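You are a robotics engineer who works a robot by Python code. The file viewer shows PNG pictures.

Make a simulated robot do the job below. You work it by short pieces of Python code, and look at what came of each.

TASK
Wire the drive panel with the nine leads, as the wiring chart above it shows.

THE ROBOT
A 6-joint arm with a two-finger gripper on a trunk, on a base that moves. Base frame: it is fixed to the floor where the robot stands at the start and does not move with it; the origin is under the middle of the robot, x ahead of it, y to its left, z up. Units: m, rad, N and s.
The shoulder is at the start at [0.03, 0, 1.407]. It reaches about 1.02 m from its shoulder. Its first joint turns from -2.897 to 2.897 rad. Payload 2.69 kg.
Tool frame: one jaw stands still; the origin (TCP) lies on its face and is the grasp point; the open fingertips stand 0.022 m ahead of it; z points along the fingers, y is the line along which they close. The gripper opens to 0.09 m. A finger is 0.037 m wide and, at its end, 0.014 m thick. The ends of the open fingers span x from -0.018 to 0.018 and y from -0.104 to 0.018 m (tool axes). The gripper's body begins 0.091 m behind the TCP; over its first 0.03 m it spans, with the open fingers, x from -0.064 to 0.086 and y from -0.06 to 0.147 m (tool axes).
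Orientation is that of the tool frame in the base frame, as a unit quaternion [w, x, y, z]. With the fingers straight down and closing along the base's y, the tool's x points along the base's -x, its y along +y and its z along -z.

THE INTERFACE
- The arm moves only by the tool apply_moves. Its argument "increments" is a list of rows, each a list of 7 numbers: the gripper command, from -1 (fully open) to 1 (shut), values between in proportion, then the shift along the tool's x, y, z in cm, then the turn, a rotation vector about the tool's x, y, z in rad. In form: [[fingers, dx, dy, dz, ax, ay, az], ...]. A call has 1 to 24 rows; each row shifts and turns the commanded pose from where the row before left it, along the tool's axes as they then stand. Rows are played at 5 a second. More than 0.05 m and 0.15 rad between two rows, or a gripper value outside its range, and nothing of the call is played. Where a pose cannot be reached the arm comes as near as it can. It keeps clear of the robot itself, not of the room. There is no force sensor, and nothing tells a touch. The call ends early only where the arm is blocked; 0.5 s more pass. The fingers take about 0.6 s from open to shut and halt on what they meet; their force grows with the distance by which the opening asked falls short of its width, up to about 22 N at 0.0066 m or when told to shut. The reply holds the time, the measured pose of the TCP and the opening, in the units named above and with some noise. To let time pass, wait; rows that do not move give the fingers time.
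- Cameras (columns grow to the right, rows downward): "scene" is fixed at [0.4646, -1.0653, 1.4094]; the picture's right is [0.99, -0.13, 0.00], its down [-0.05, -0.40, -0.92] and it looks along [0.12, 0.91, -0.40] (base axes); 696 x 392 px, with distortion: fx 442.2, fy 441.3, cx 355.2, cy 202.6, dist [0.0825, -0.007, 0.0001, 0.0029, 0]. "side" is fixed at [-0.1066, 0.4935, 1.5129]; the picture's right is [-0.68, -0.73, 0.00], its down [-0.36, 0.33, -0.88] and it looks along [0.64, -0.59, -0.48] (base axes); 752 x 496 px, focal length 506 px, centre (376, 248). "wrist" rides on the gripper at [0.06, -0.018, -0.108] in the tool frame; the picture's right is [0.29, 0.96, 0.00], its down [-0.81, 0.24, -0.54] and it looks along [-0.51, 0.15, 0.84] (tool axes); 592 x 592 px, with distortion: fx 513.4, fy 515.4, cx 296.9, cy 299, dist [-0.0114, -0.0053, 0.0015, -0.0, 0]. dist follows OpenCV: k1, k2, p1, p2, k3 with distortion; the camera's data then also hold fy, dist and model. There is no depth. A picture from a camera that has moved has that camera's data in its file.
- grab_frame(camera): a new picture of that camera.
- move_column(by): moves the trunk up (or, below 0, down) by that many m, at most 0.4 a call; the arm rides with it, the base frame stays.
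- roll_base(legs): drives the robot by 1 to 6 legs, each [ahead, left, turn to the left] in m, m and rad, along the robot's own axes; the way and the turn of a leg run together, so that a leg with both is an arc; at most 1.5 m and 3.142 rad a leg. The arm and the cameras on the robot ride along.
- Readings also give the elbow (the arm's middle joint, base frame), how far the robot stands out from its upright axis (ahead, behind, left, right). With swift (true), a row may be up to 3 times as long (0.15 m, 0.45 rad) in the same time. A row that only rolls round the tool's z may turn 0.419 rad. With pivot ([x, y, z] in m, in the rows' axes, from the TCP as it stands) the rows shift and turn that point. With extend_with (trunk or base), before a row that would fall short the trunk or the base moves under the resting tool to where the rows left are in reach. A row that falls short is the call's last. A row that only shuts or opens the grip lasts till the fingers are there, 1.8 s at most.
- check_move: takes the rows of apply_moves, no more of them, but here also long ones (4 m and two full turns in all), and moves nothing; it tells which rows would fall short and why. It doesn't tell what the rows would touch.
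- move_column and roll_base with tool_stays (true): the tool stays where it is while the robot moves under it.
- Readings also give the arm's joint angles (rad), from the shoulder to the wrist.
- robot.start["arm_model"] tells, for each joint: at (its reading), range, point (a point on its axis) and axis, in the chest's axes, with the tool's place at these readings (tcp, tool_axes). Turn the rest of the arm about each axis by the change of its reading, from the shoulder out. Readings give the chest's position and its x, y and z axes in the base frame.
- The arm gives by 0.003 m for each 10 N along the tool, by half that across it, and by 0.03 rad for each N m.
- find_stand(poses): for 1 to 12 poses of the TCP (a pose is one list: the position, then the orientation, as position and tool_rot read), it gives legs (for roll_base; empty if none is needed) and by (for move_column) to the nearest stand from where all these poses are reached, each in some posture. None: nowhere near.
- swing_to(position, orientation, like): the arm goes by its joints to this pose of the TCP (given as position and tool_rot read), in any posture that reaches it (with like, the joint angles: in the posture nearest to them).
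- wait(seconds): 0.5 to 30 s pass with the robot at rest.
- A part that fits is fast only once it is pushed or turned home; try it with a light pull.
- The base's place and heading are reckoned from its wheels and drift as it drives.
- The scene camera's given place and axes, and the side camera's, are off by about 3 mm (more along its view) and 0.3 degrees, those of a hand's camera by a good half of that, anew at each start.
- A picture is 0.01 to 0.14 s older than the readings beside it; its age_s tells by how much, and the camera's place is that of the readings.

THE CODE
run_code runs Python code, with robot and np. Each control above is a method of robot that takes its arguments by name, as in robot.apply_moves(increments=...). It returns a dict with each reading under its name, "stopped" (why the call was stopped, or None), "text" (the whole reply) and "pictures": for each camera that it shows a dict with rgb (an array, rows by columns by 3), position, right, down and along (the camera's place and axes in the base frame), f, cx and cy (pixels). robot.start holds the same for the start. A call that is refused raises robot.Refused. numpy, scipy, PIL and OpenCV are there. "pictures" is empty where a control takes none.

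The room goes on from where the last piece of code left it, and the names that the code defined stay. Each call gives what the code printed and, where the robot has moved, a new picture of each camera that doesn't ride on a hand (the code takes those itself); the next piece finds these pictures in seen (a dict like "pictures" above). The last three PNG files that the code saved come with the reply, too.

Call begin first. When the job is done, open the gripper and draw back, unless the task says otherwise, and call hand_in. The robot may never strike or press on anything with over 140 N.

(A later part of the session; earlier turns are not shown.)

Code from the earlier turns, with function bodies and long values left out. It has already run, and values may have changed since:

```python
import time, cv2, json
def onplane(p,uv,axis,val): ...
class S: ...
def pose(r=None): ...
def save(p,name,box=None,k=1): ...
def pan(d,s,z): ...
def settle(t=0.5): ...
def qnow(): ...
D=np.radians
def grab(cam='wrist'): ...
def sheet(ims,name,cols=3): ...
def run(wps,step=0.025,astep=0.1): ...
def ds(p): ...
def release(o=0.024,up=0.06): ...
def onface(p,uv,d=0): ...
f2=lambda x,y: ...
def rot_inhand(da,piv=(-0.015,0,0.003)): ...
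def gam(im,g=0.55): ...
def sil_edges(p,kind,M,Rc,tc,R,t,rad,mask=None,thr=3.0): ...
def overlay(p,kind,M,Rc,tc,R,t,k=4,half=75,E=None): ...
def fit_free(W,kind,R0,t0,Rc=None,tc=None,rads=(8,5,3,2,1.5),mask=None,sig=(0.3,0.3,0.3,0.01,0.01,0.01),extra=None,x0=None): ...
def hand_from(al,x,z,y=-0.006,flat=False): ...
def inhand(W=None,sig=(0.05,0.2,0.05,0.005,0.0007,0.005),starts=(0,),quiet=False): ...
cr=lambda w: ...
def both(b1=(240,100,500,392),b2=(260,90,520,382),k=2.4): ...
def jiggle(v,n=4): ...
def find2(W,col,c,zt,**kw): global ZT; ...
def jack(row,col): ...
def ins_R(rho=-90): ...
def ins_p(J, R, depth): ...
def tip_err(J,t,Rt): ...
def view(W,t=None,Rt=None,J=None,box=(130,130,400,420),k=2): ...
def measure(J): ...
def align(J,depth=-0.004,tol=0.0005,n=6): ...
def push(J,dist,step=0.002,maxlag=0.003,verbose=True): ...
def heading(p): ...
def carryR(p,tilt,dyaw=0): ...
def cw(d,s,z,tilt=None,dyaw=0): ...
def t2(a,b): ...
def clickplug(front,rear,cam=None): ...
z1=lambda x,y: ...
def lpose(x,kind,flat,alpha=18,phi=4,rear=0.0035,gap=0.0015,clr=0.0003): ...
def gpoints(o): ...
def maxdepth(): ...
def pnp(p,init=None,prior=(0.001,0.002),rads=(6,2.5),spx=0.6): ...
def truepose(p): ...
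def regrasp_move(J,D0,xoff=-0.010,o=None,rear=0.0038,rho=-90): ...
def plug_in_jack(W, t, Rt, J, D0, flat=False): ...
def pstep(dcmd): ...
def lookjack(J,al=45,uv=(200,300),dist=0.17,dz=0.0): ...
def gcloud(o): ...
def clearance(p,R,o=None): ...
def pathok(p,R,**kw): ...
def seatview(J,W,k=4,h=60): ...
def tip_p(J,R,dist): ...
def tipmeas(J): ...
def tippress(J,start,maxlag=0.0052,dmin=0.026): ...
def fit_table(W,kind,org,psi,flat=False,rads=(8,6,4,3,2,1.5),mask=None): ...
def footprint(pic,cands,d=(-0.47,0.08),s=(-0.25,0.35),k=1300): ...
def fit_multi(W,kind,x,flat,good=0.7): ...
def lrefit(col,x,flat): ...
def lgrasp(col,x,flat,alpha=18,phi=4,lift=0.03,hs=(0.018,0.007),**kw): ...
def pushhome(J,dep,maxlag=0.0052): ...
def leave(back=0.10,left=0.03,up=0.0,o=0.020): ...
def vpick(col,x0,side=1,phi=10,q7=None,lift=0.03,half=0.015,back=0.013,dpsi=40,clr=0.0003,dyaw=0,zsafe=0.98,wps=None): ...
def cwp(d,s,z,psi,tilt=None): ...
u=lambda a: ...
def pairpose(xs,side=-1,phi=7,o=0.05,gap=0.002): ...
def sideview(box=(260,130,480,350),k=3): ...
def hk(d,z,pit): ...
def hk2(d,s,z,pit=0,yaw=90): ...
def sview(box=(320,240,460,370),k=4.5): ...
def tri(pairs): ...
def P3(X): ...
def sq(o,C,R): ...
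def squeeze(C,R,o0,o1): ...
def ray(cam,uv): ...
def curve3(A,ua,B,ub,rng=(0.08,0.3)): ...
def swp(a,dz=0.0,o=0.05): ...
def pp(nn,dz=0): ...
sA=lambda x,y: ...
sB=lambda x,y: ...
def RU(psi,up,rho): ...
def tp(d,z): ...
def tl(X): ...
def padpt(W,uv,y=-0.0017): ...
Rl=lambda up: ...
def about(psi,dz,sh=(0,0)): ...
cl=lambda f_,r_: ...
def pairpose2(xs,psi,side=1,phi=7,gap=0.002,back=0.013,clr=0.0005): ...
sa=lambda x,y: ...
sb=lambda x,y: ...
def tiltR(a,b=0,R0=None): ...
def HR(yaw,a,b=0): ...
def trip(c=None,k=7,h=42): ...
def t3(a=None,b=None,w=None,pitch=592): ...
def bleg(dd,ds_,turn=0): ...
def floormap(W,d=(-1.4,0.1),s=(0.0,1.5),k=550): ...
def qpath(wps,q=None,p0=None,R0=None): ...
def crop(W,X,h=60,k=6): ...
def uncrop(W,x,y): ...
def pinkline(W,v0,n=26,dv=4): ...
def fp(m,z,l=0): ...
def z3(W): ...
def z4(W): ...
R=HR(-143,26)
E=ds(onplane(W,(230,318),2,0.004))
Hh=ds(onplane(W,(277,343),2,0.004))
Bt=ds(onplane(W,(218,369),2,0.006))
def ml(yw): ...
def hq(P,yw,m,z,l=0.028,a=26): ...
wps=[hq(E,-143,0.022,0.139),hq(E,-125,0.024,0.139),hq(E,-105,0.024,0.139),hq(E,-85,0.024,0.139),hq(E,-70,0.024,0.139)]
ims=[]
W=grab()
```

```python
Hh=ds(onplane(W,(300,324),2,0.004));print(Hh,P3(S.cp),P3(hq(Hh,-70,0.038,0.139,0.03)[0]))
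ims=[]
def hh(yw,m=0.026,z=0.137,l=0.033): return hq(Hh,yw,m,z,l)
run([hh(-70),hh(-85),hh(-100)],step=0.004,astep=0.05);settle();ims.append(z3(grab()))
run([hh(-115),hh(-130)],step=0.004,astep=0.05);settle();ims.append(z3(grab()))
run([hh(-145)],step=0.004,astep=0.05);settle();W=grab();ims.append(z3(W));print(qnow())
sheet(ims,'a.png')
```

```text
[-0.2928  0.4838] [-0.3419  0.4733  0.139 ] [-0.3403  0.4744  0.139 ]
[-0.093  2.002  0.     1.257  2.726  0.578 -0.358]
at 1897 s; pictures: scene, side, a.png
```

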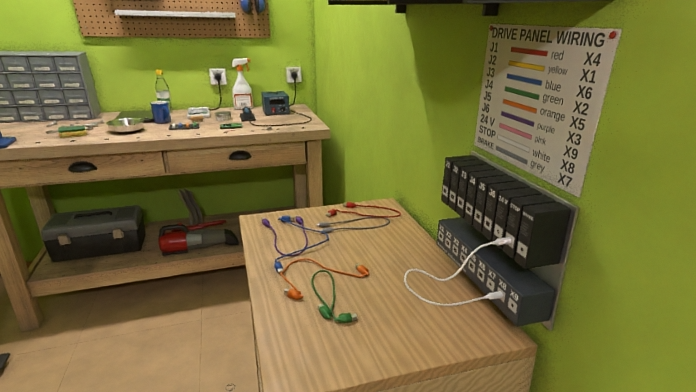

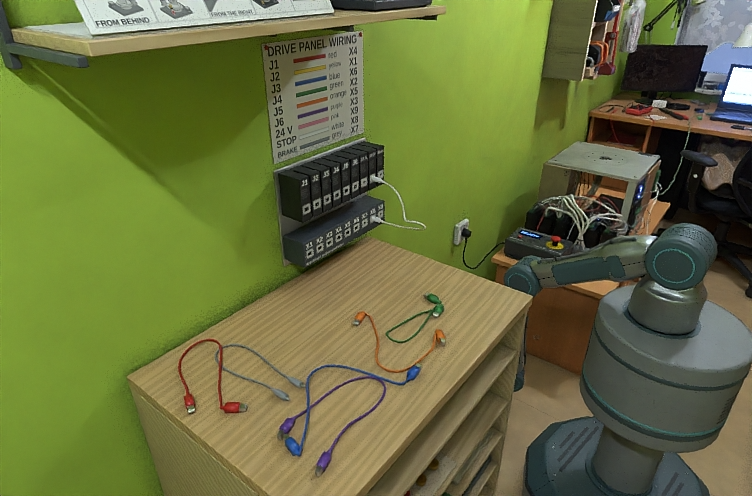

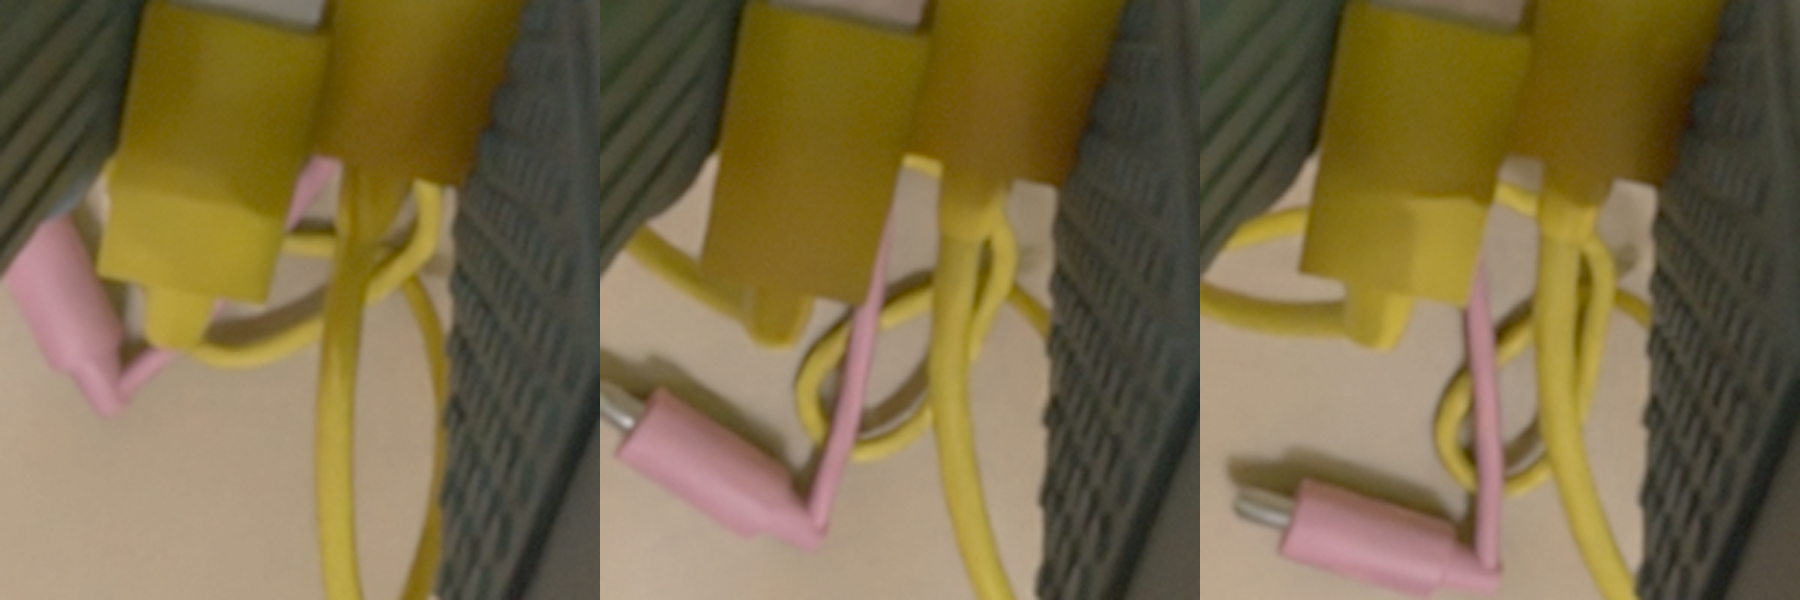

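```python
ims=[]
for zt in(0.143,0.148,0.153):
    run([hh(-146,z=zt),hh(-146,z=zt-0.006),hh(-146,z=zt),hh(-146,z=zt-0.006),hh(-146,z=zt)],step=0.003);settle();ims.append(z3(grab()))
sheet(ims,'a.png')
```

```text
at 1909 s; pictures: scene, side, a.png
```

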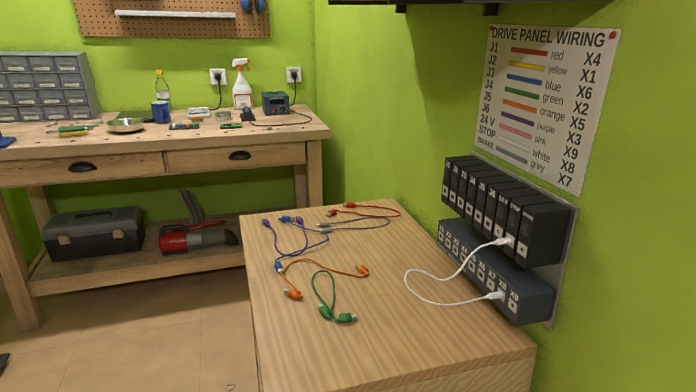

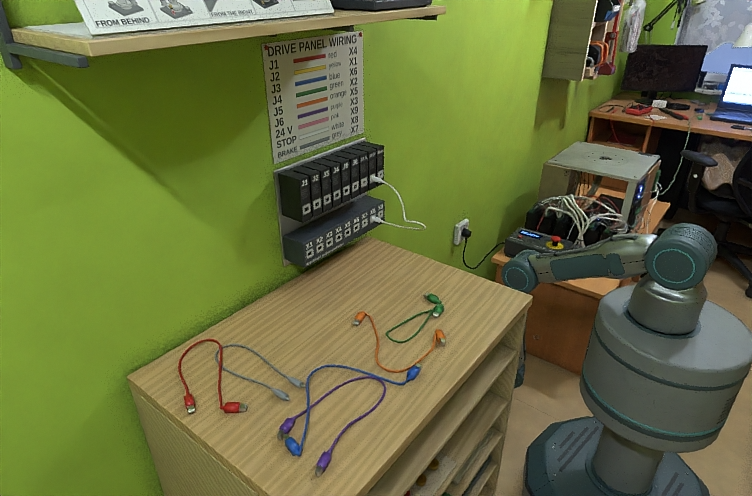

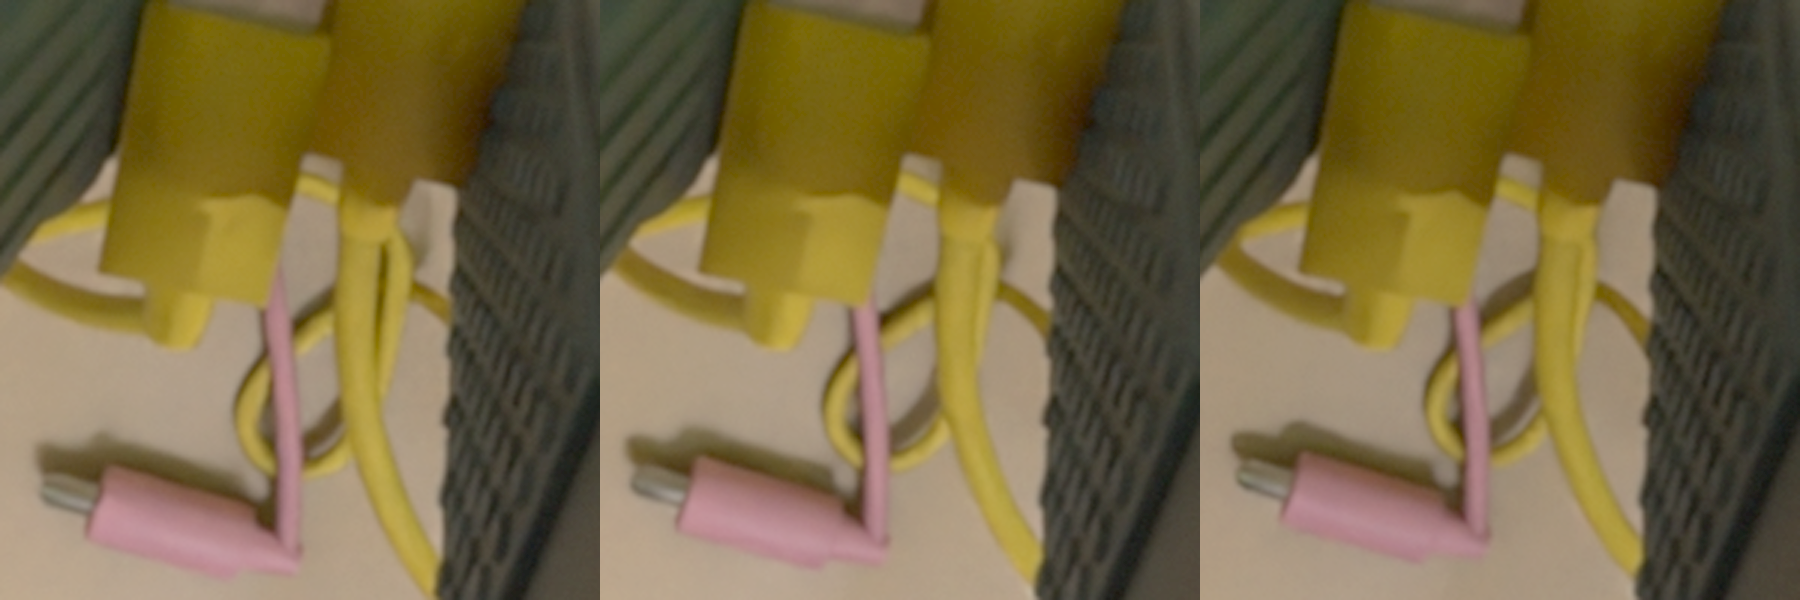

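```python
W=grab();T=ds(onplane(W,(221.7,381),2,0.004));Hh=ds(onplane(W,(258,322),2,0.005));print(T,Hh,np.degrees(np.arctan2(-(T-Hh)[0],-(T-Hh)[1]))-187)
wps=[hh(-120,z=0.147),hq(T,-90,0.004,0.142,0.028),hq(T,-65,0.012,0.14,0.028),hq(T,-45,0.012,0.14,0.03),hq(T,-25,0.012,0.14,0.03)]
qpath(wps);ims=[]
run(wps[:3],step=0.004,astep=0.06);settle();ims.append(z3(grab()))
run(wps[3:],step=0.004,astep=0.05);settle();ims.append(z3(grab()))
run([hq(T,-25,-0.02,0.145,0.045)],step=0.004);settle();W=grab();ims.append(z3(W))
sheet(ims,'a.png')
```

```text
[-0.332   0.4984] [-0.2971  0.4855] -76.63978973182299
True [-0.308  0.445  0.147] [ 0.02  1.98  0.    1.26  2.23  0.53 -0.41] elbow [-0.38  0.53  0.74] wrist [-0.38  0.53  0.36]
True [-0.339  0.471  0.142] [ 0.13  2.    0.    1.15  1.46  0.47 -0.26] elbow [-0.39  0.57  0.73] wrist [-0.36  0.58  0.35]
True [-0.357  0.481  0.14 ] [ 0.13  2.02  0.    1.04  0.89  0.52 -0.11] elbow [-0.39  0.56  0.72] wrist [-0.33  0.58  0.35]
True [-0.363  0.489  0.14 ] [ 0.09  2.04  0.    0.94  0.54  0.6  -0.07] elbow [-0.4   0.55  0.72] wrist [-0.3   0.58  0.35]
False [-0.364  0.5    0.14 ] [ 0.05  2.06  0.    0.85  0.28  0.69 -0.11] elbow [-0.4   0.54  0.71] wrist [-0.28  0.56  0.35]
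Traceback (most recent call last):
  File "code240", line 5, in <module>
    run(wps[3:],step=0.004,astep=0.05);settle();ims.append(z3(grab()))
    ~~~^^^^^^^^^^^^^^^^^^^^^^^^^^^^^^^
  File "code31", line 10, in run
    if not ok: raise Fail('plan not ok %s'%q)
               ^^^^^^^^^^^^^^^^^^^^^^^^^^^^^^
Fail: plan not ok [ 0.0491  2.0624  0.      0.8414  0.2761  0.6934 -0.1069]
at 1920 s; pictures: scene, side
```

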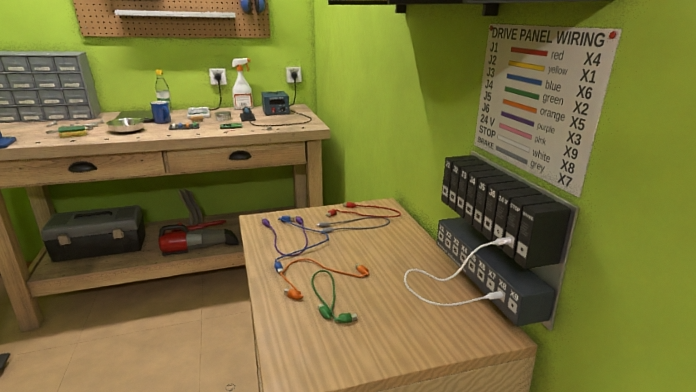

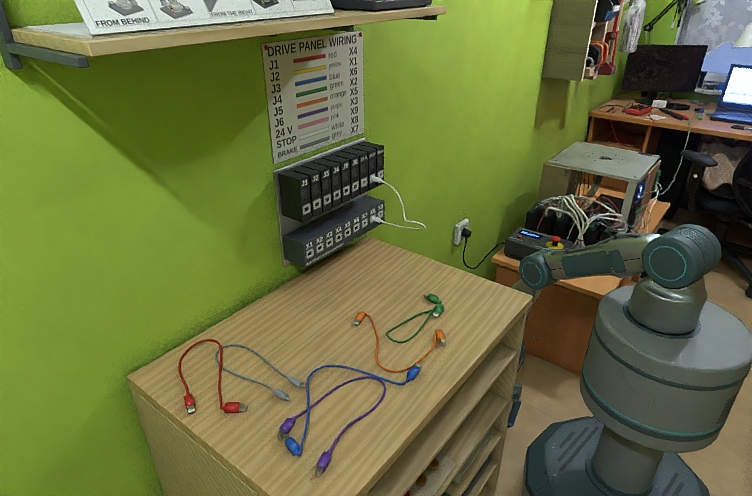

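```python
wps=[hq(T,-45,0.010,0.137,0.036,20),hq(T,-25,0.008,0.137,0.04,17),hq(T,-10,0.0,0.138,0.045,16)]
qpath(wps)
run(wps,step=0.004,astep=0.05);settle();ims.append(z3(grab()))
run([hq(T,-15,-0.025,0.141,0.065,16)],step=0.004);settle();W=grab();ims.append(z3(W))
sheet(ims,'a.png');save(gam(W['rgb']),'b.png')
```

```text
True [-0.366  0.484  0.137] [ 0.06  2.    0.    1.07  0.69  0.42 -0.2 ] elbow [-0.39  0.54  0.73] wrist [-0.32  0.56  0.36]
True [-0.372  0.494  0.137] [ 0.03  1.99  0.    1.08  0.45  0.38 -0.29] elbow [-0.38  0.53  0.73] wrist [-0.32  0.54  0.36]
True [-0.377  0.496  0.138] [-0.01  1.98  0.    1.09  0.28  0.37 -0.34] elbow [-0.38  0.52  0.74] wrist [-0.31  0.53  0.37]
at 1931 s; pictures: scene, side, a.png, b.png
```

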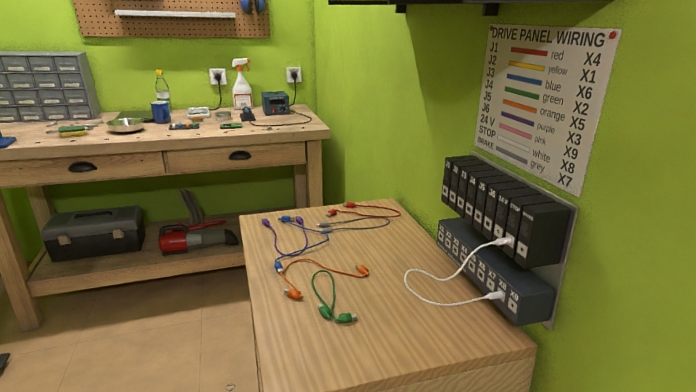

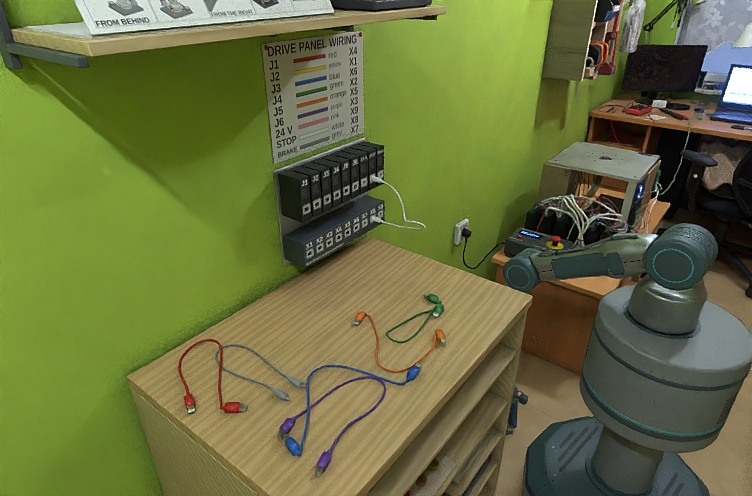

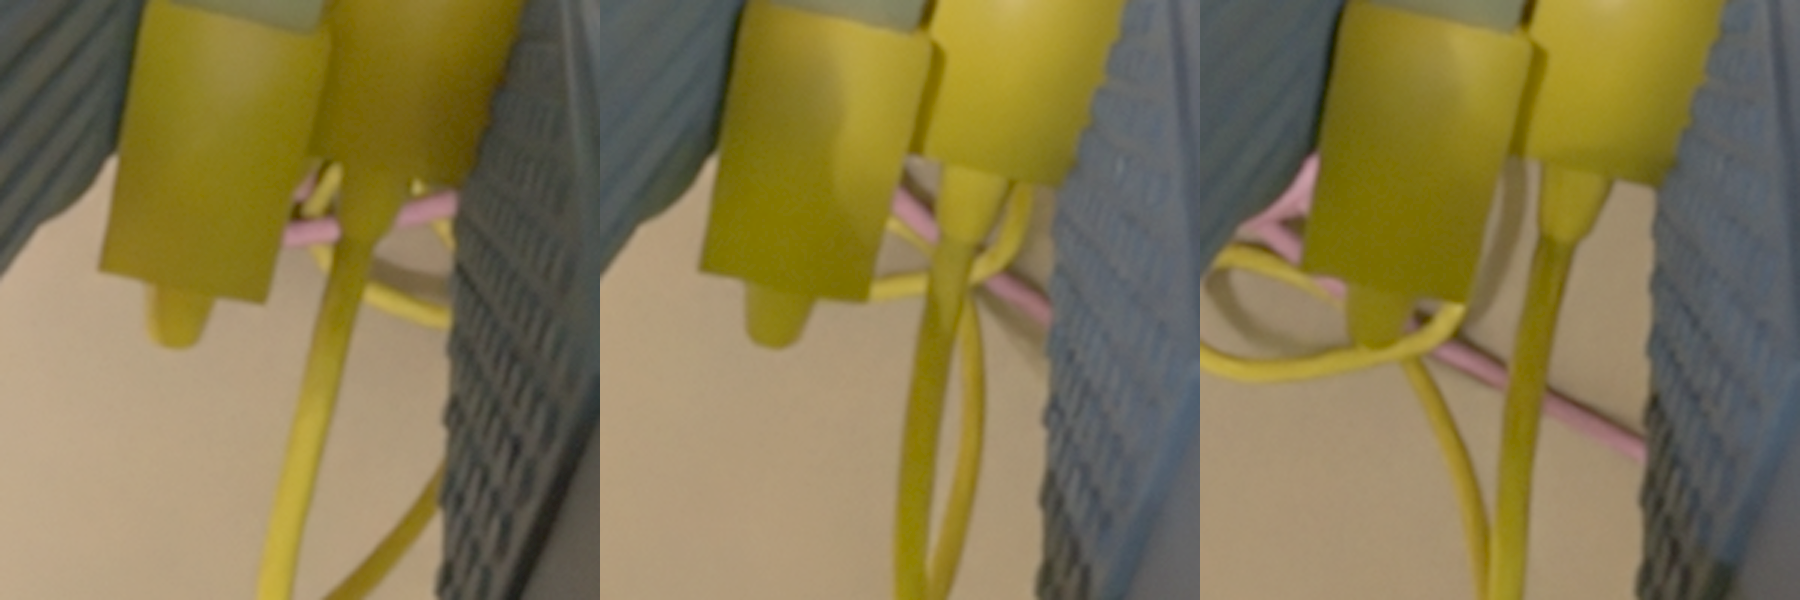

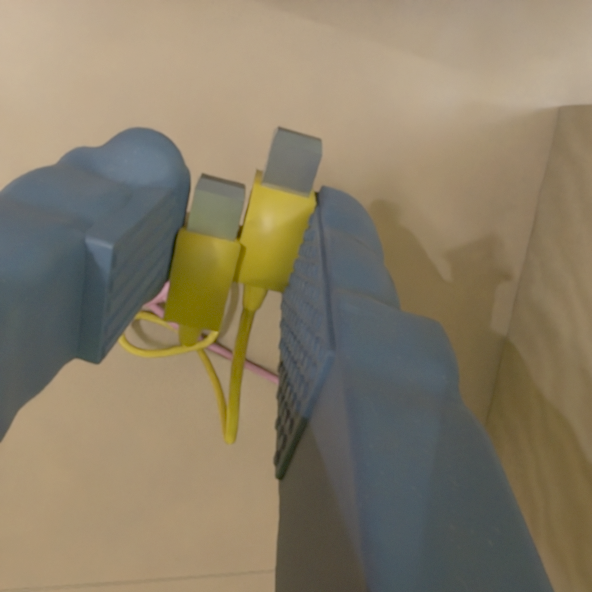

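```python
run([(S.cp+[0,0,0.04],S.cR)],step=0.006)
X1=np.array([-0.3255,0.4895]);n_=np.array([-0.83,-0.56]);c_=np.array([0.56,-0.83])
yw=-118
def dp(t,z,c=0,yw_=None,m=0.012,l=0.028,a=26): return hq(X1+n_*t+c_*c,yw if yw_ is None else yw_,m,z,l,a)
run([dp(-0.11,0.18,yw_=-70),dp(-0.11,0.17)],step=0.012,astep=0.07);settle();robot.wait(seconds=2)
run([dp(-0.11,0.149),dp(-0.09,0.144),dp(-0.065,0.139),dp(-0.03,0.137)],step=0.004);settle();ims=[z3(grab())]
run([dp(0.0,0.137)],step=0.003);settle();ims.append(z3(grab()))
run([dp(0.012,0.137)],step=0.003);settle();ims.append(z3(grab()))
sheet(ims,'a.png')
```

```text
at 1958 s; pictures: scene, side, a.png
```

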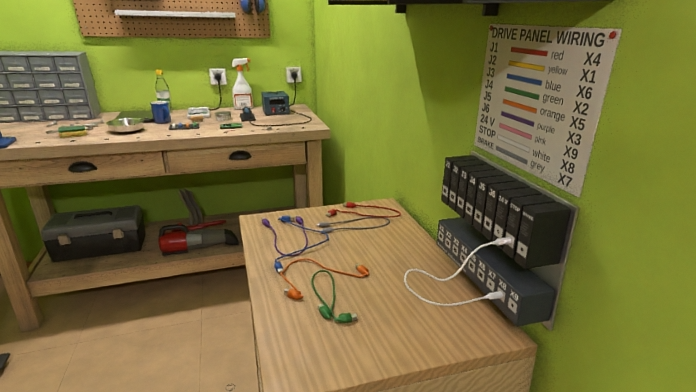

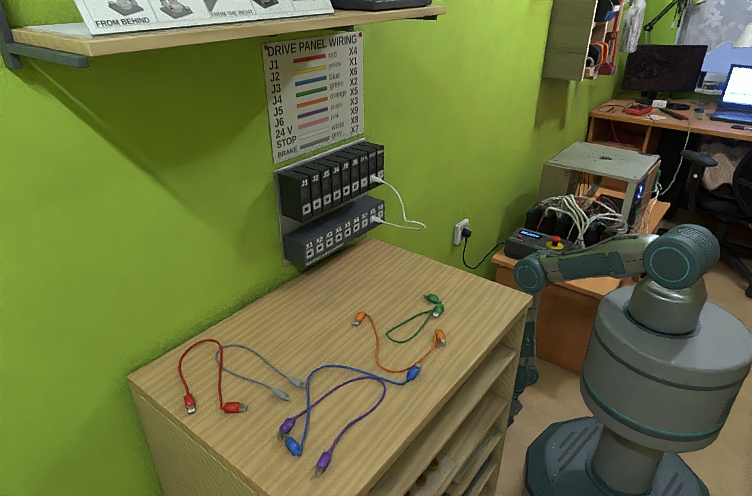

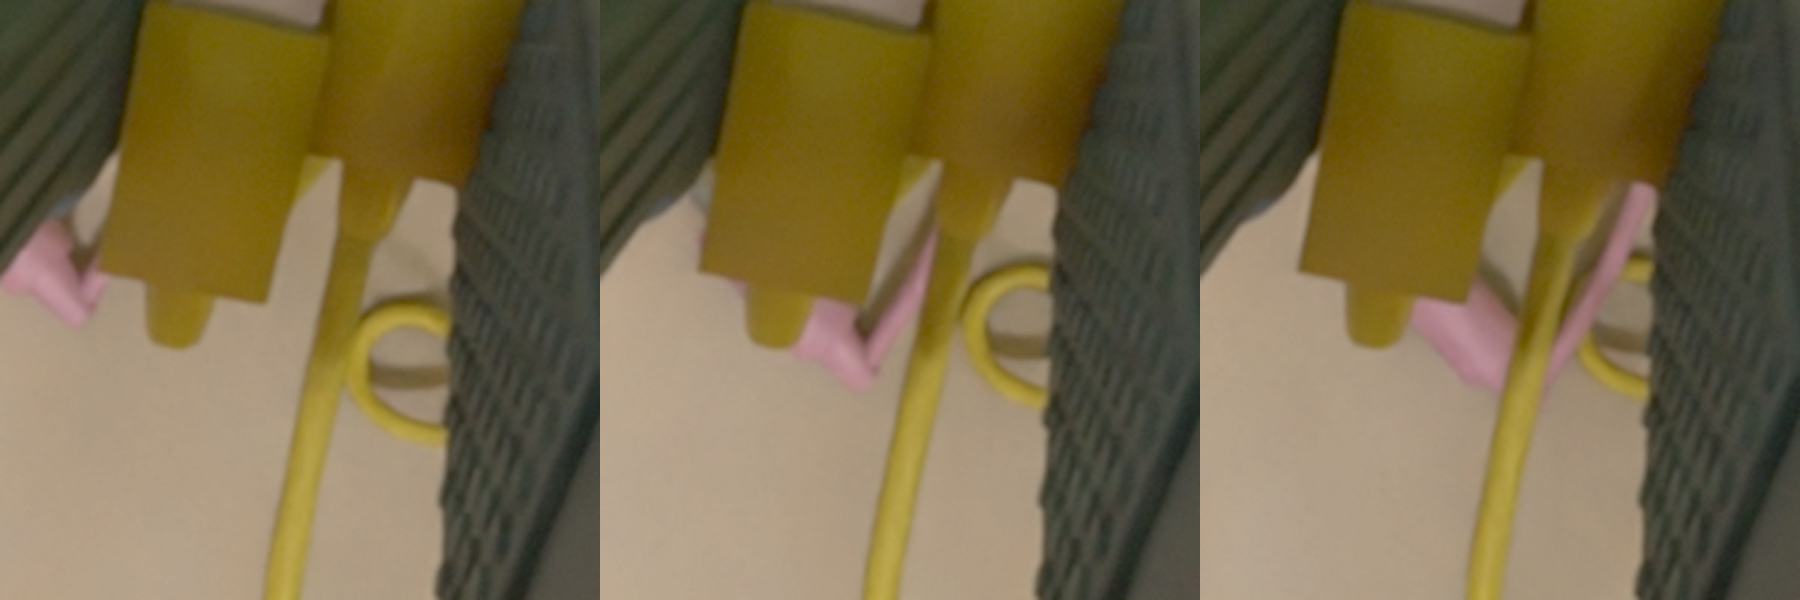

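```python
yw=-128
run([dp(-0.04,0.147),dp(-0.10,0.16,0.016)],step=0.006);settle();robot.wait(seconds=1.5)
run([dp(-0.10,0.149,0.016),dp(-0.08,0.144,0.016),dp(-0.055,0.139,0.016),dp(-0.005,0.137,0.016)],step=0.004);settle();ims=[z3(grab())]
run([dp(0.0,0.136,-0.002),dp(0.008,0.135,-0.018),dp(0.022,0.136,-0.012),dp(0.034,0.137,-0.005)],step=0.003);settle();ims.append(z3(grab()))
run([dp(0.016,0.139,0.004)],step=0.003);settle();ims.append(z3(grab()))
sheet(ims,'a.png')
```

```text
at 1985 s; pictures: scene, side, a.png
```

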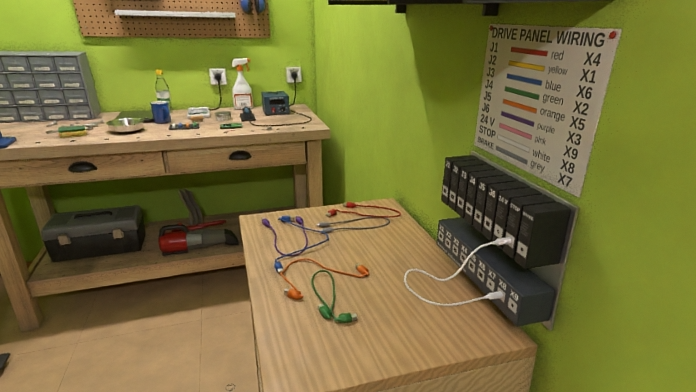

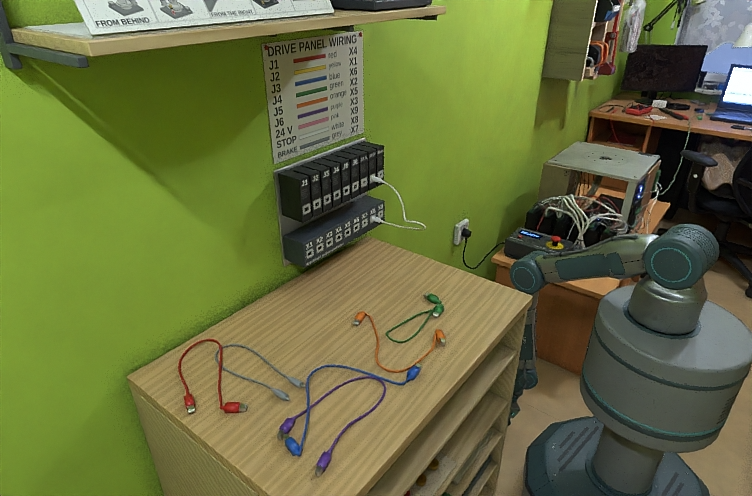

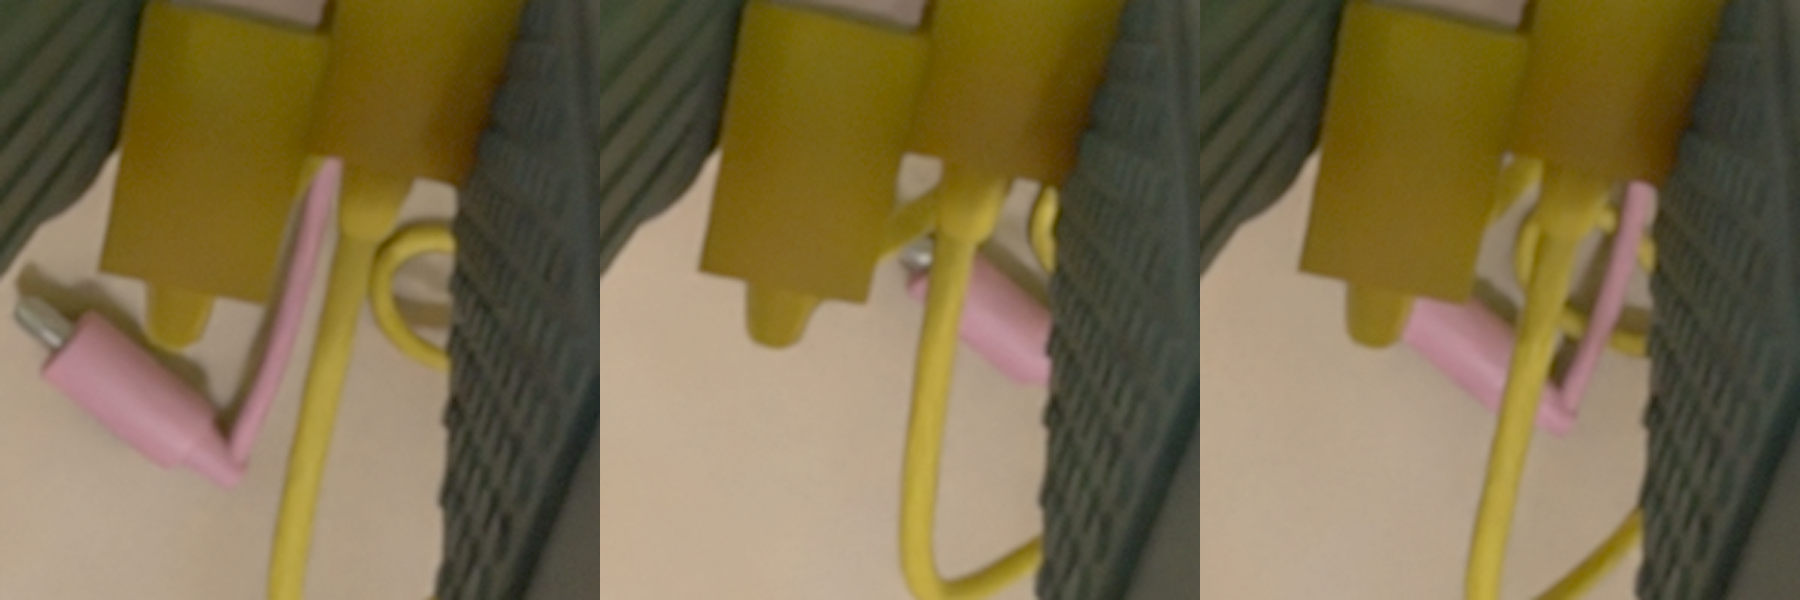

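```python
ims=[]
for t in(0.03,0.04):
    run([dp(t,0.138,0.015),dp(t,0.137,-0.015),dp(t+0.008,0.138,0.015),dp(t+0.008,0.137,-0.015),dp(t+0.008,0.138,0.005),dp(0.016,0.139,0.004)],step=0.004);settle();ims.append(z3(grab()))
run([dp(0.0,0.142,0.008)],step=0.003);settle();ims.append(z3(grab()))
sheet(ims,'a.png')
```

```text
at 2011 s; pictures: scene, side, a.png
```

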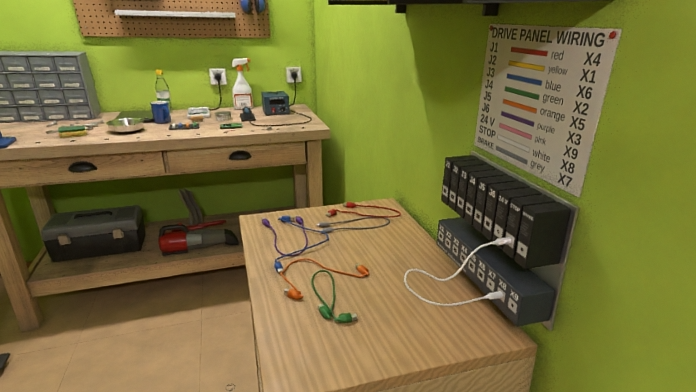

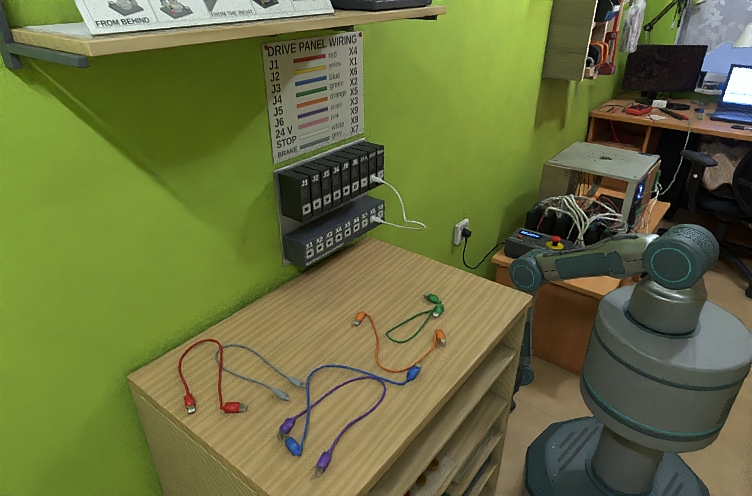

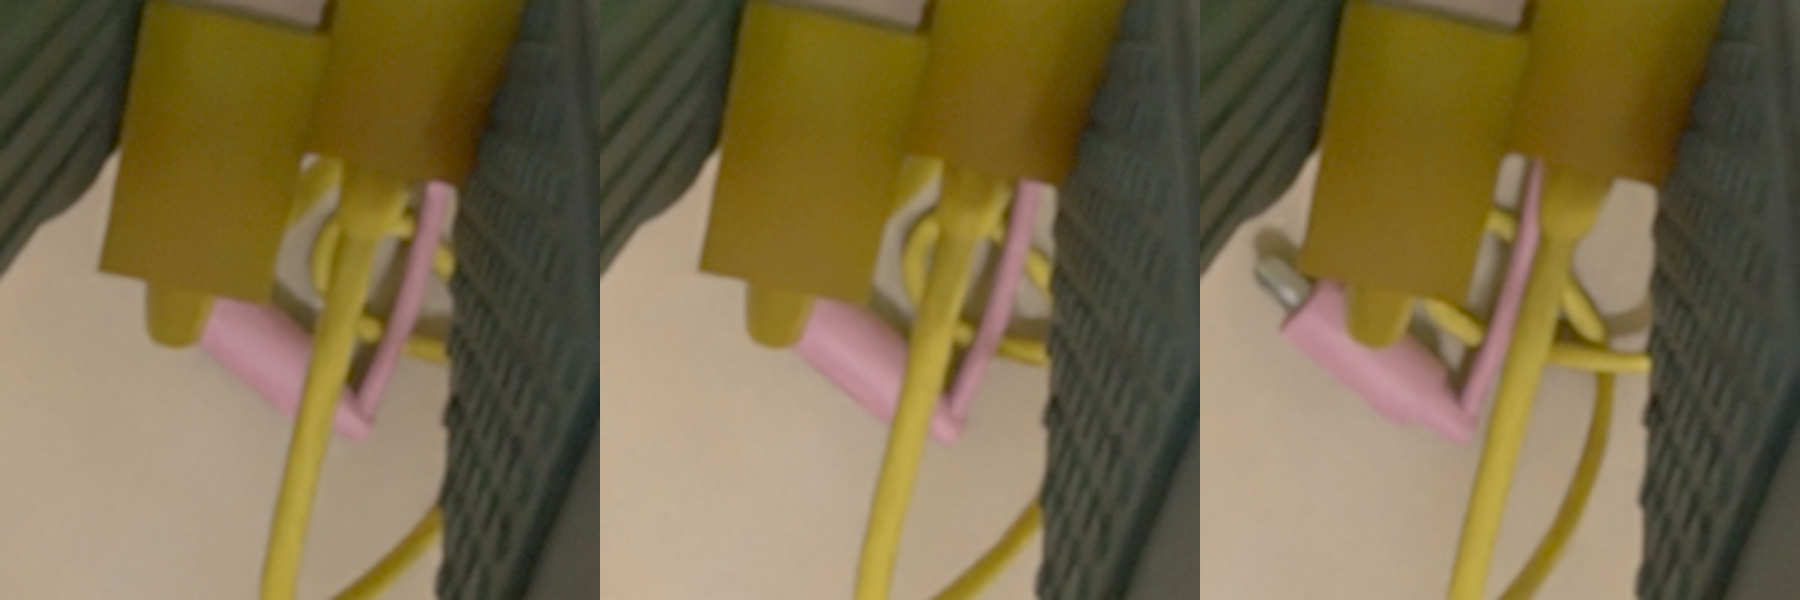

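```python
ims=[]
for z in(0.165,0.19,0.215):
    run([dp(-0.022,z,0.006)],step=0.004);settle();W=grab();ims.append(gam(cv2.resize(W['rgb'][200:440,80:320],None,fx=2.5,fy=2.5,interpolation=cv2.INTER_CUBIC)))
sheet(ims,'a.png');save(gam(W['rgb']),'b.png')
```

```text
at 2022 s; pictures: scene, side, a.png, b.png
```

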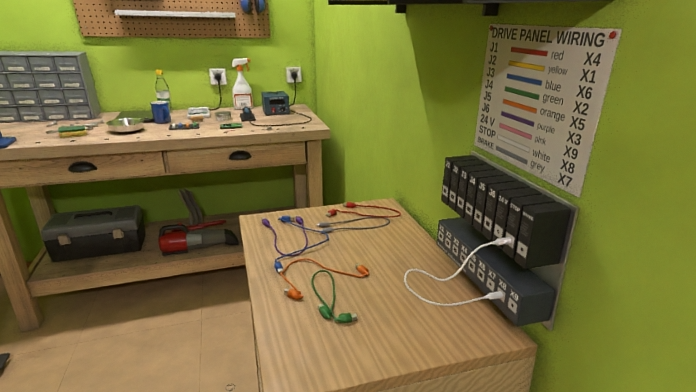

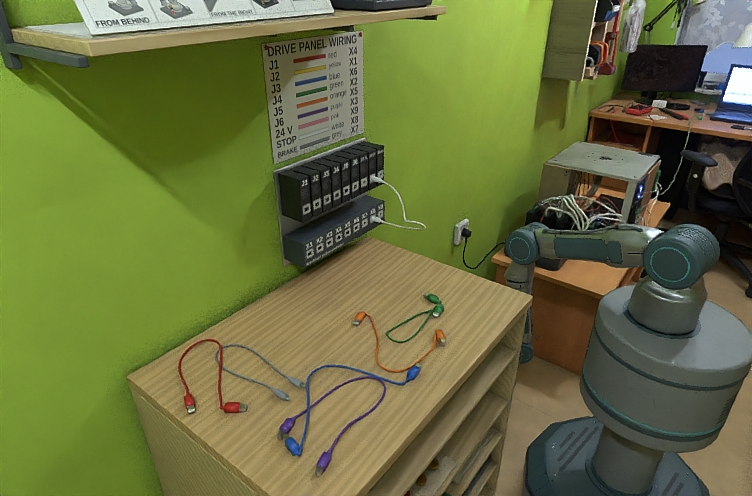

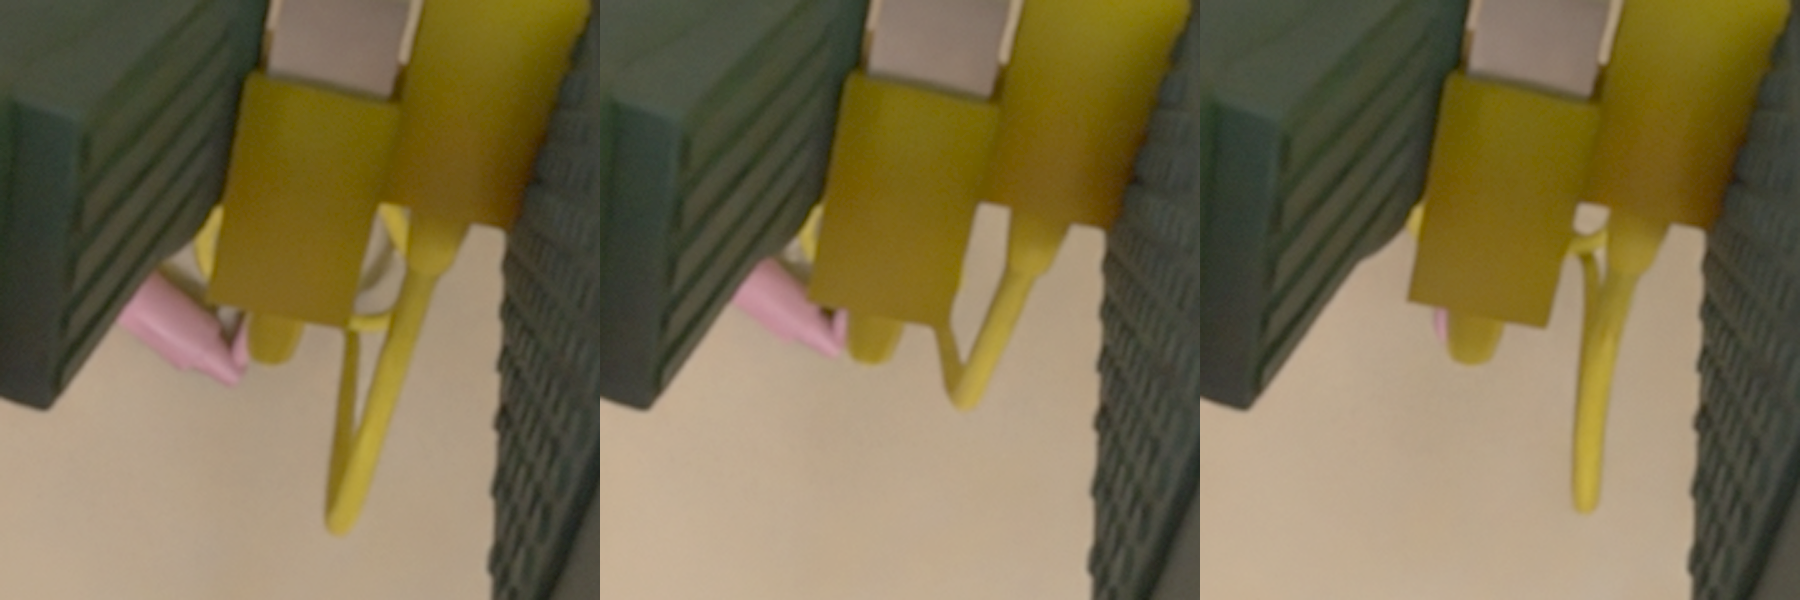

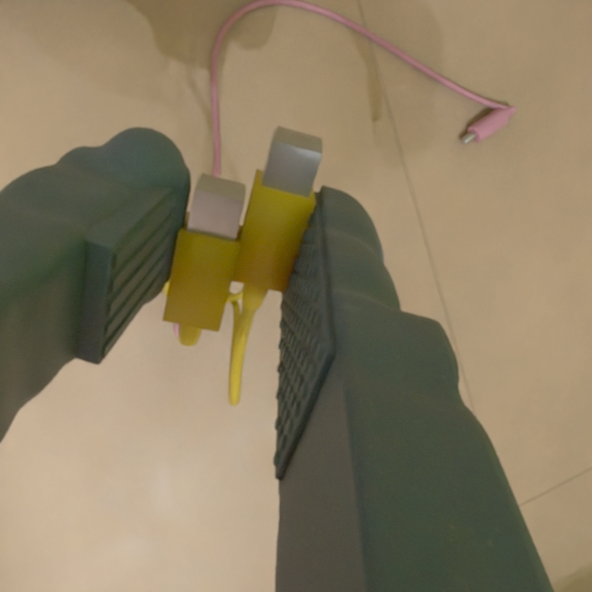

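```python
wps=[dp(-0.022,0.225,0.006,a=42,l=0.012)];qpath(wps)
run(wps,step=0.004,astep=0.03);settle();W=grab()
sheet([gam(cv2.resize(W['rgb'][230:470,80:320],None,fx=2.5,fy=2.5,interpolation=cv2.INTER_CUBIC)),gam(W['rgb'])],'a.png')
```

```text
True [-0.308  0.48   0.225] [ 0.25  1.87  0.    1.46  2.08  0.82 -0.38] elbow [-0.38  0.61  0.78] wrist [-0.41  0.6   0.4 ]
at 2027 s; pictures: scene, side, a.png
```

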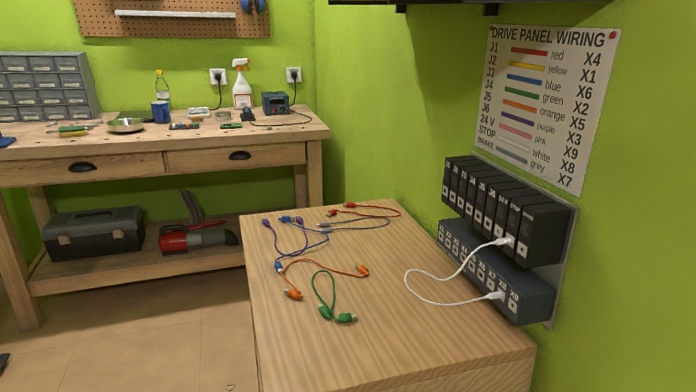

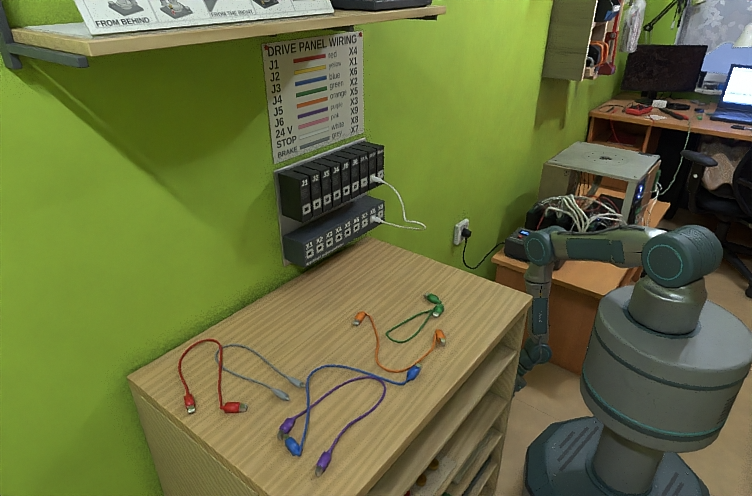

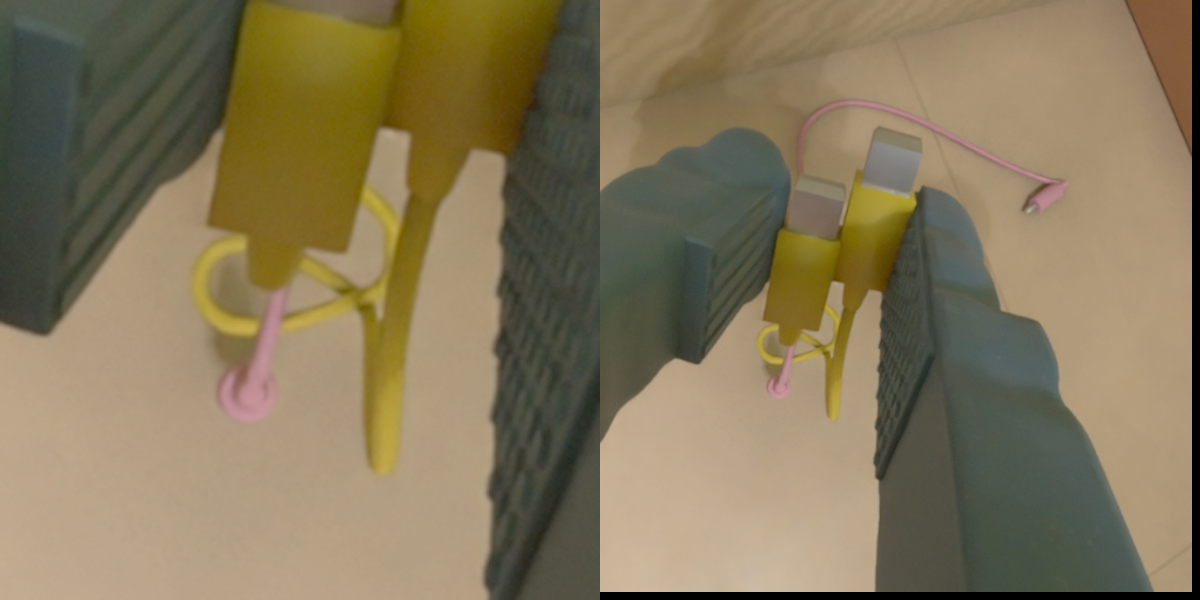

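```python
def z25(W): return gam(cv2.resize(W['rgb'][230:530,60:360],None,fx=2,fy=2,interpolation=cv2.INTER_CUBIC))
ims=[]
run([dp(-0.015,0.205,0.015,a=38,l=0.016),dp(0.0,0.185,0.028,a=36,l=0.02)],step=0.004,astep=0.03);settle();ims.append(z25(grab()))
run([dp(0.012,0.165,0.045,a=34,l=0.022)],step=0.004,astep=0.03);settle();ims.append(z25(grab()))
run([dp(0.018,0.158,0.075,a=32,l=0.024)],step=0.004,astep=0.03);settle();W=grab();ims.append(z25(W))
sheet(ims,'a.png');save(gam(W['rgb']),'b.png');print(P3(S.cp),qnow())
```

```text
[-0.2964  0.3904  0.158 ] [-0.113  1.972  0.     1.316  2.456  0.684 -0.375]
at 2040 s; pictures: scene, side, a.png, b.png
```

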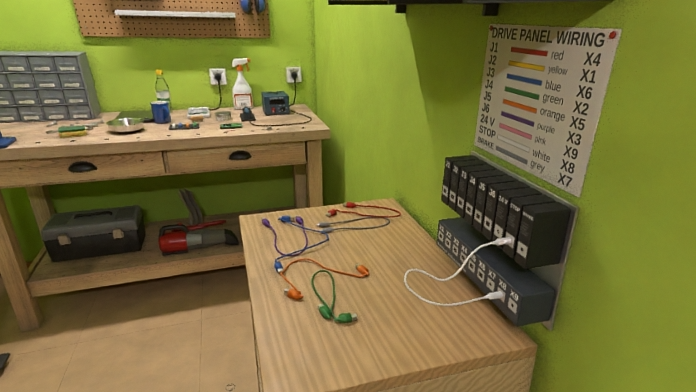

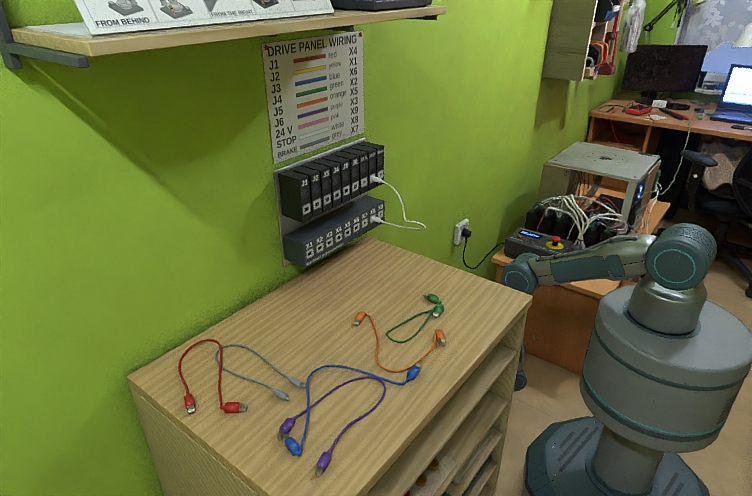

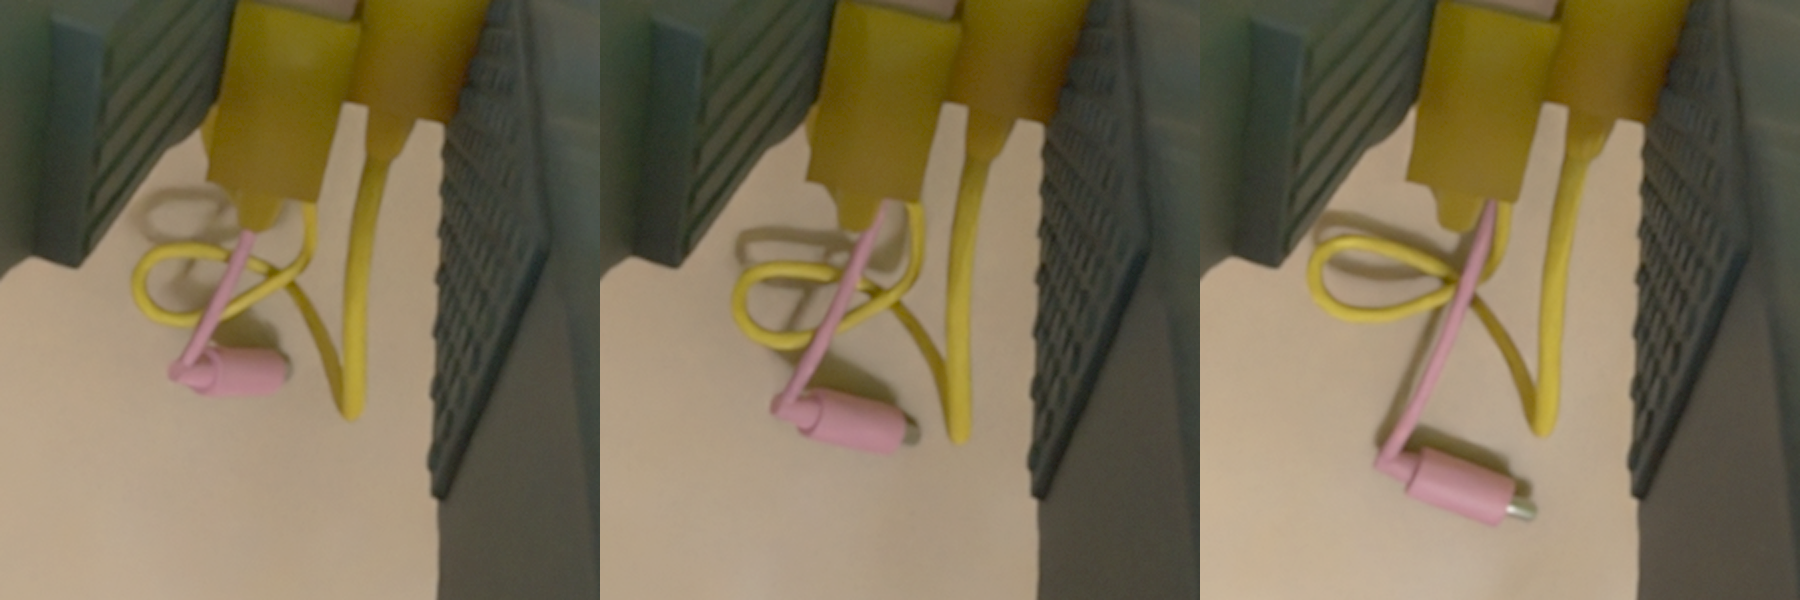

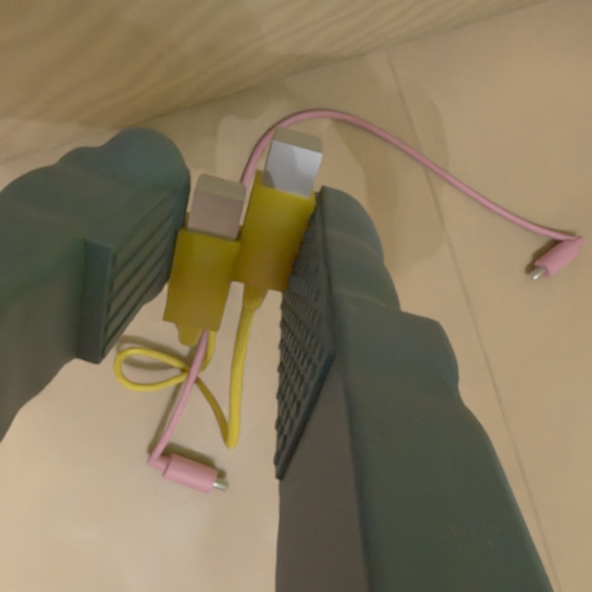

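```python
for uv in[(155,460),(195,372),(245,182),(270,132),(310,113),(350,120),(450,178),(578,238)]: print(uv,P3(onplane(W,uv,2,0.004)))
wps=[(pan(-0.275,0.375,0.157),HR(-135,31)),(pan(-0.25,0.366,0.157),HR(-142,30)),(pan(-0.228,0.362,0.157),HR(-148,29))]
qpath(wps);print([clearance(p,R) for p,R in wps])
```

```text
(155, 460) [-0.3628  0.4675  0.004 ]
(195, 372) [-0.3272  0.4325  0.004 ]
(245, 182) [-0.2664  0.3478  0.004 ]
(270, 132) [-0.244  0.327  0.004]
(310, 113) [-0.2187  0.3237  0.004 ]
(350, 120) [-0.1974  0.3338  0.004 ]
(450, 178) [-0.1479  0.3834  0.004 ]
(578, 238) [-0.0714  0.448   0.004 ]
True [-0.275  0.375  0.157] [-0.19  1.97  0.    1.27  2.6   0.64 -0.3 ] elbow [-0.37  0.45  0.74] wrist [-0.37  0.45  0.36]
True [-0.25   0.366  0.157] [-0.25  1.97  0.    1.22  2.74  0.59 -0.25] elbow [-0.37  0.43  0.74] wrist [-0.35  0.43  0.36]
False [-0.228  0.362  0.157] [-0.29  1.97  0.    1.17  2.85  0.52 -0.21] elbow [-0.38  0.42  0.74] wrist [-0.34  0.41  0.36]
[(np.float64(0.023313367419407482), 'table'), (np.float64(0.009990448602782198), 'table'), (np.float64(0.003047327171622538), 'table')]
at 2040 s; pictures: none, as the robot has not moved
```

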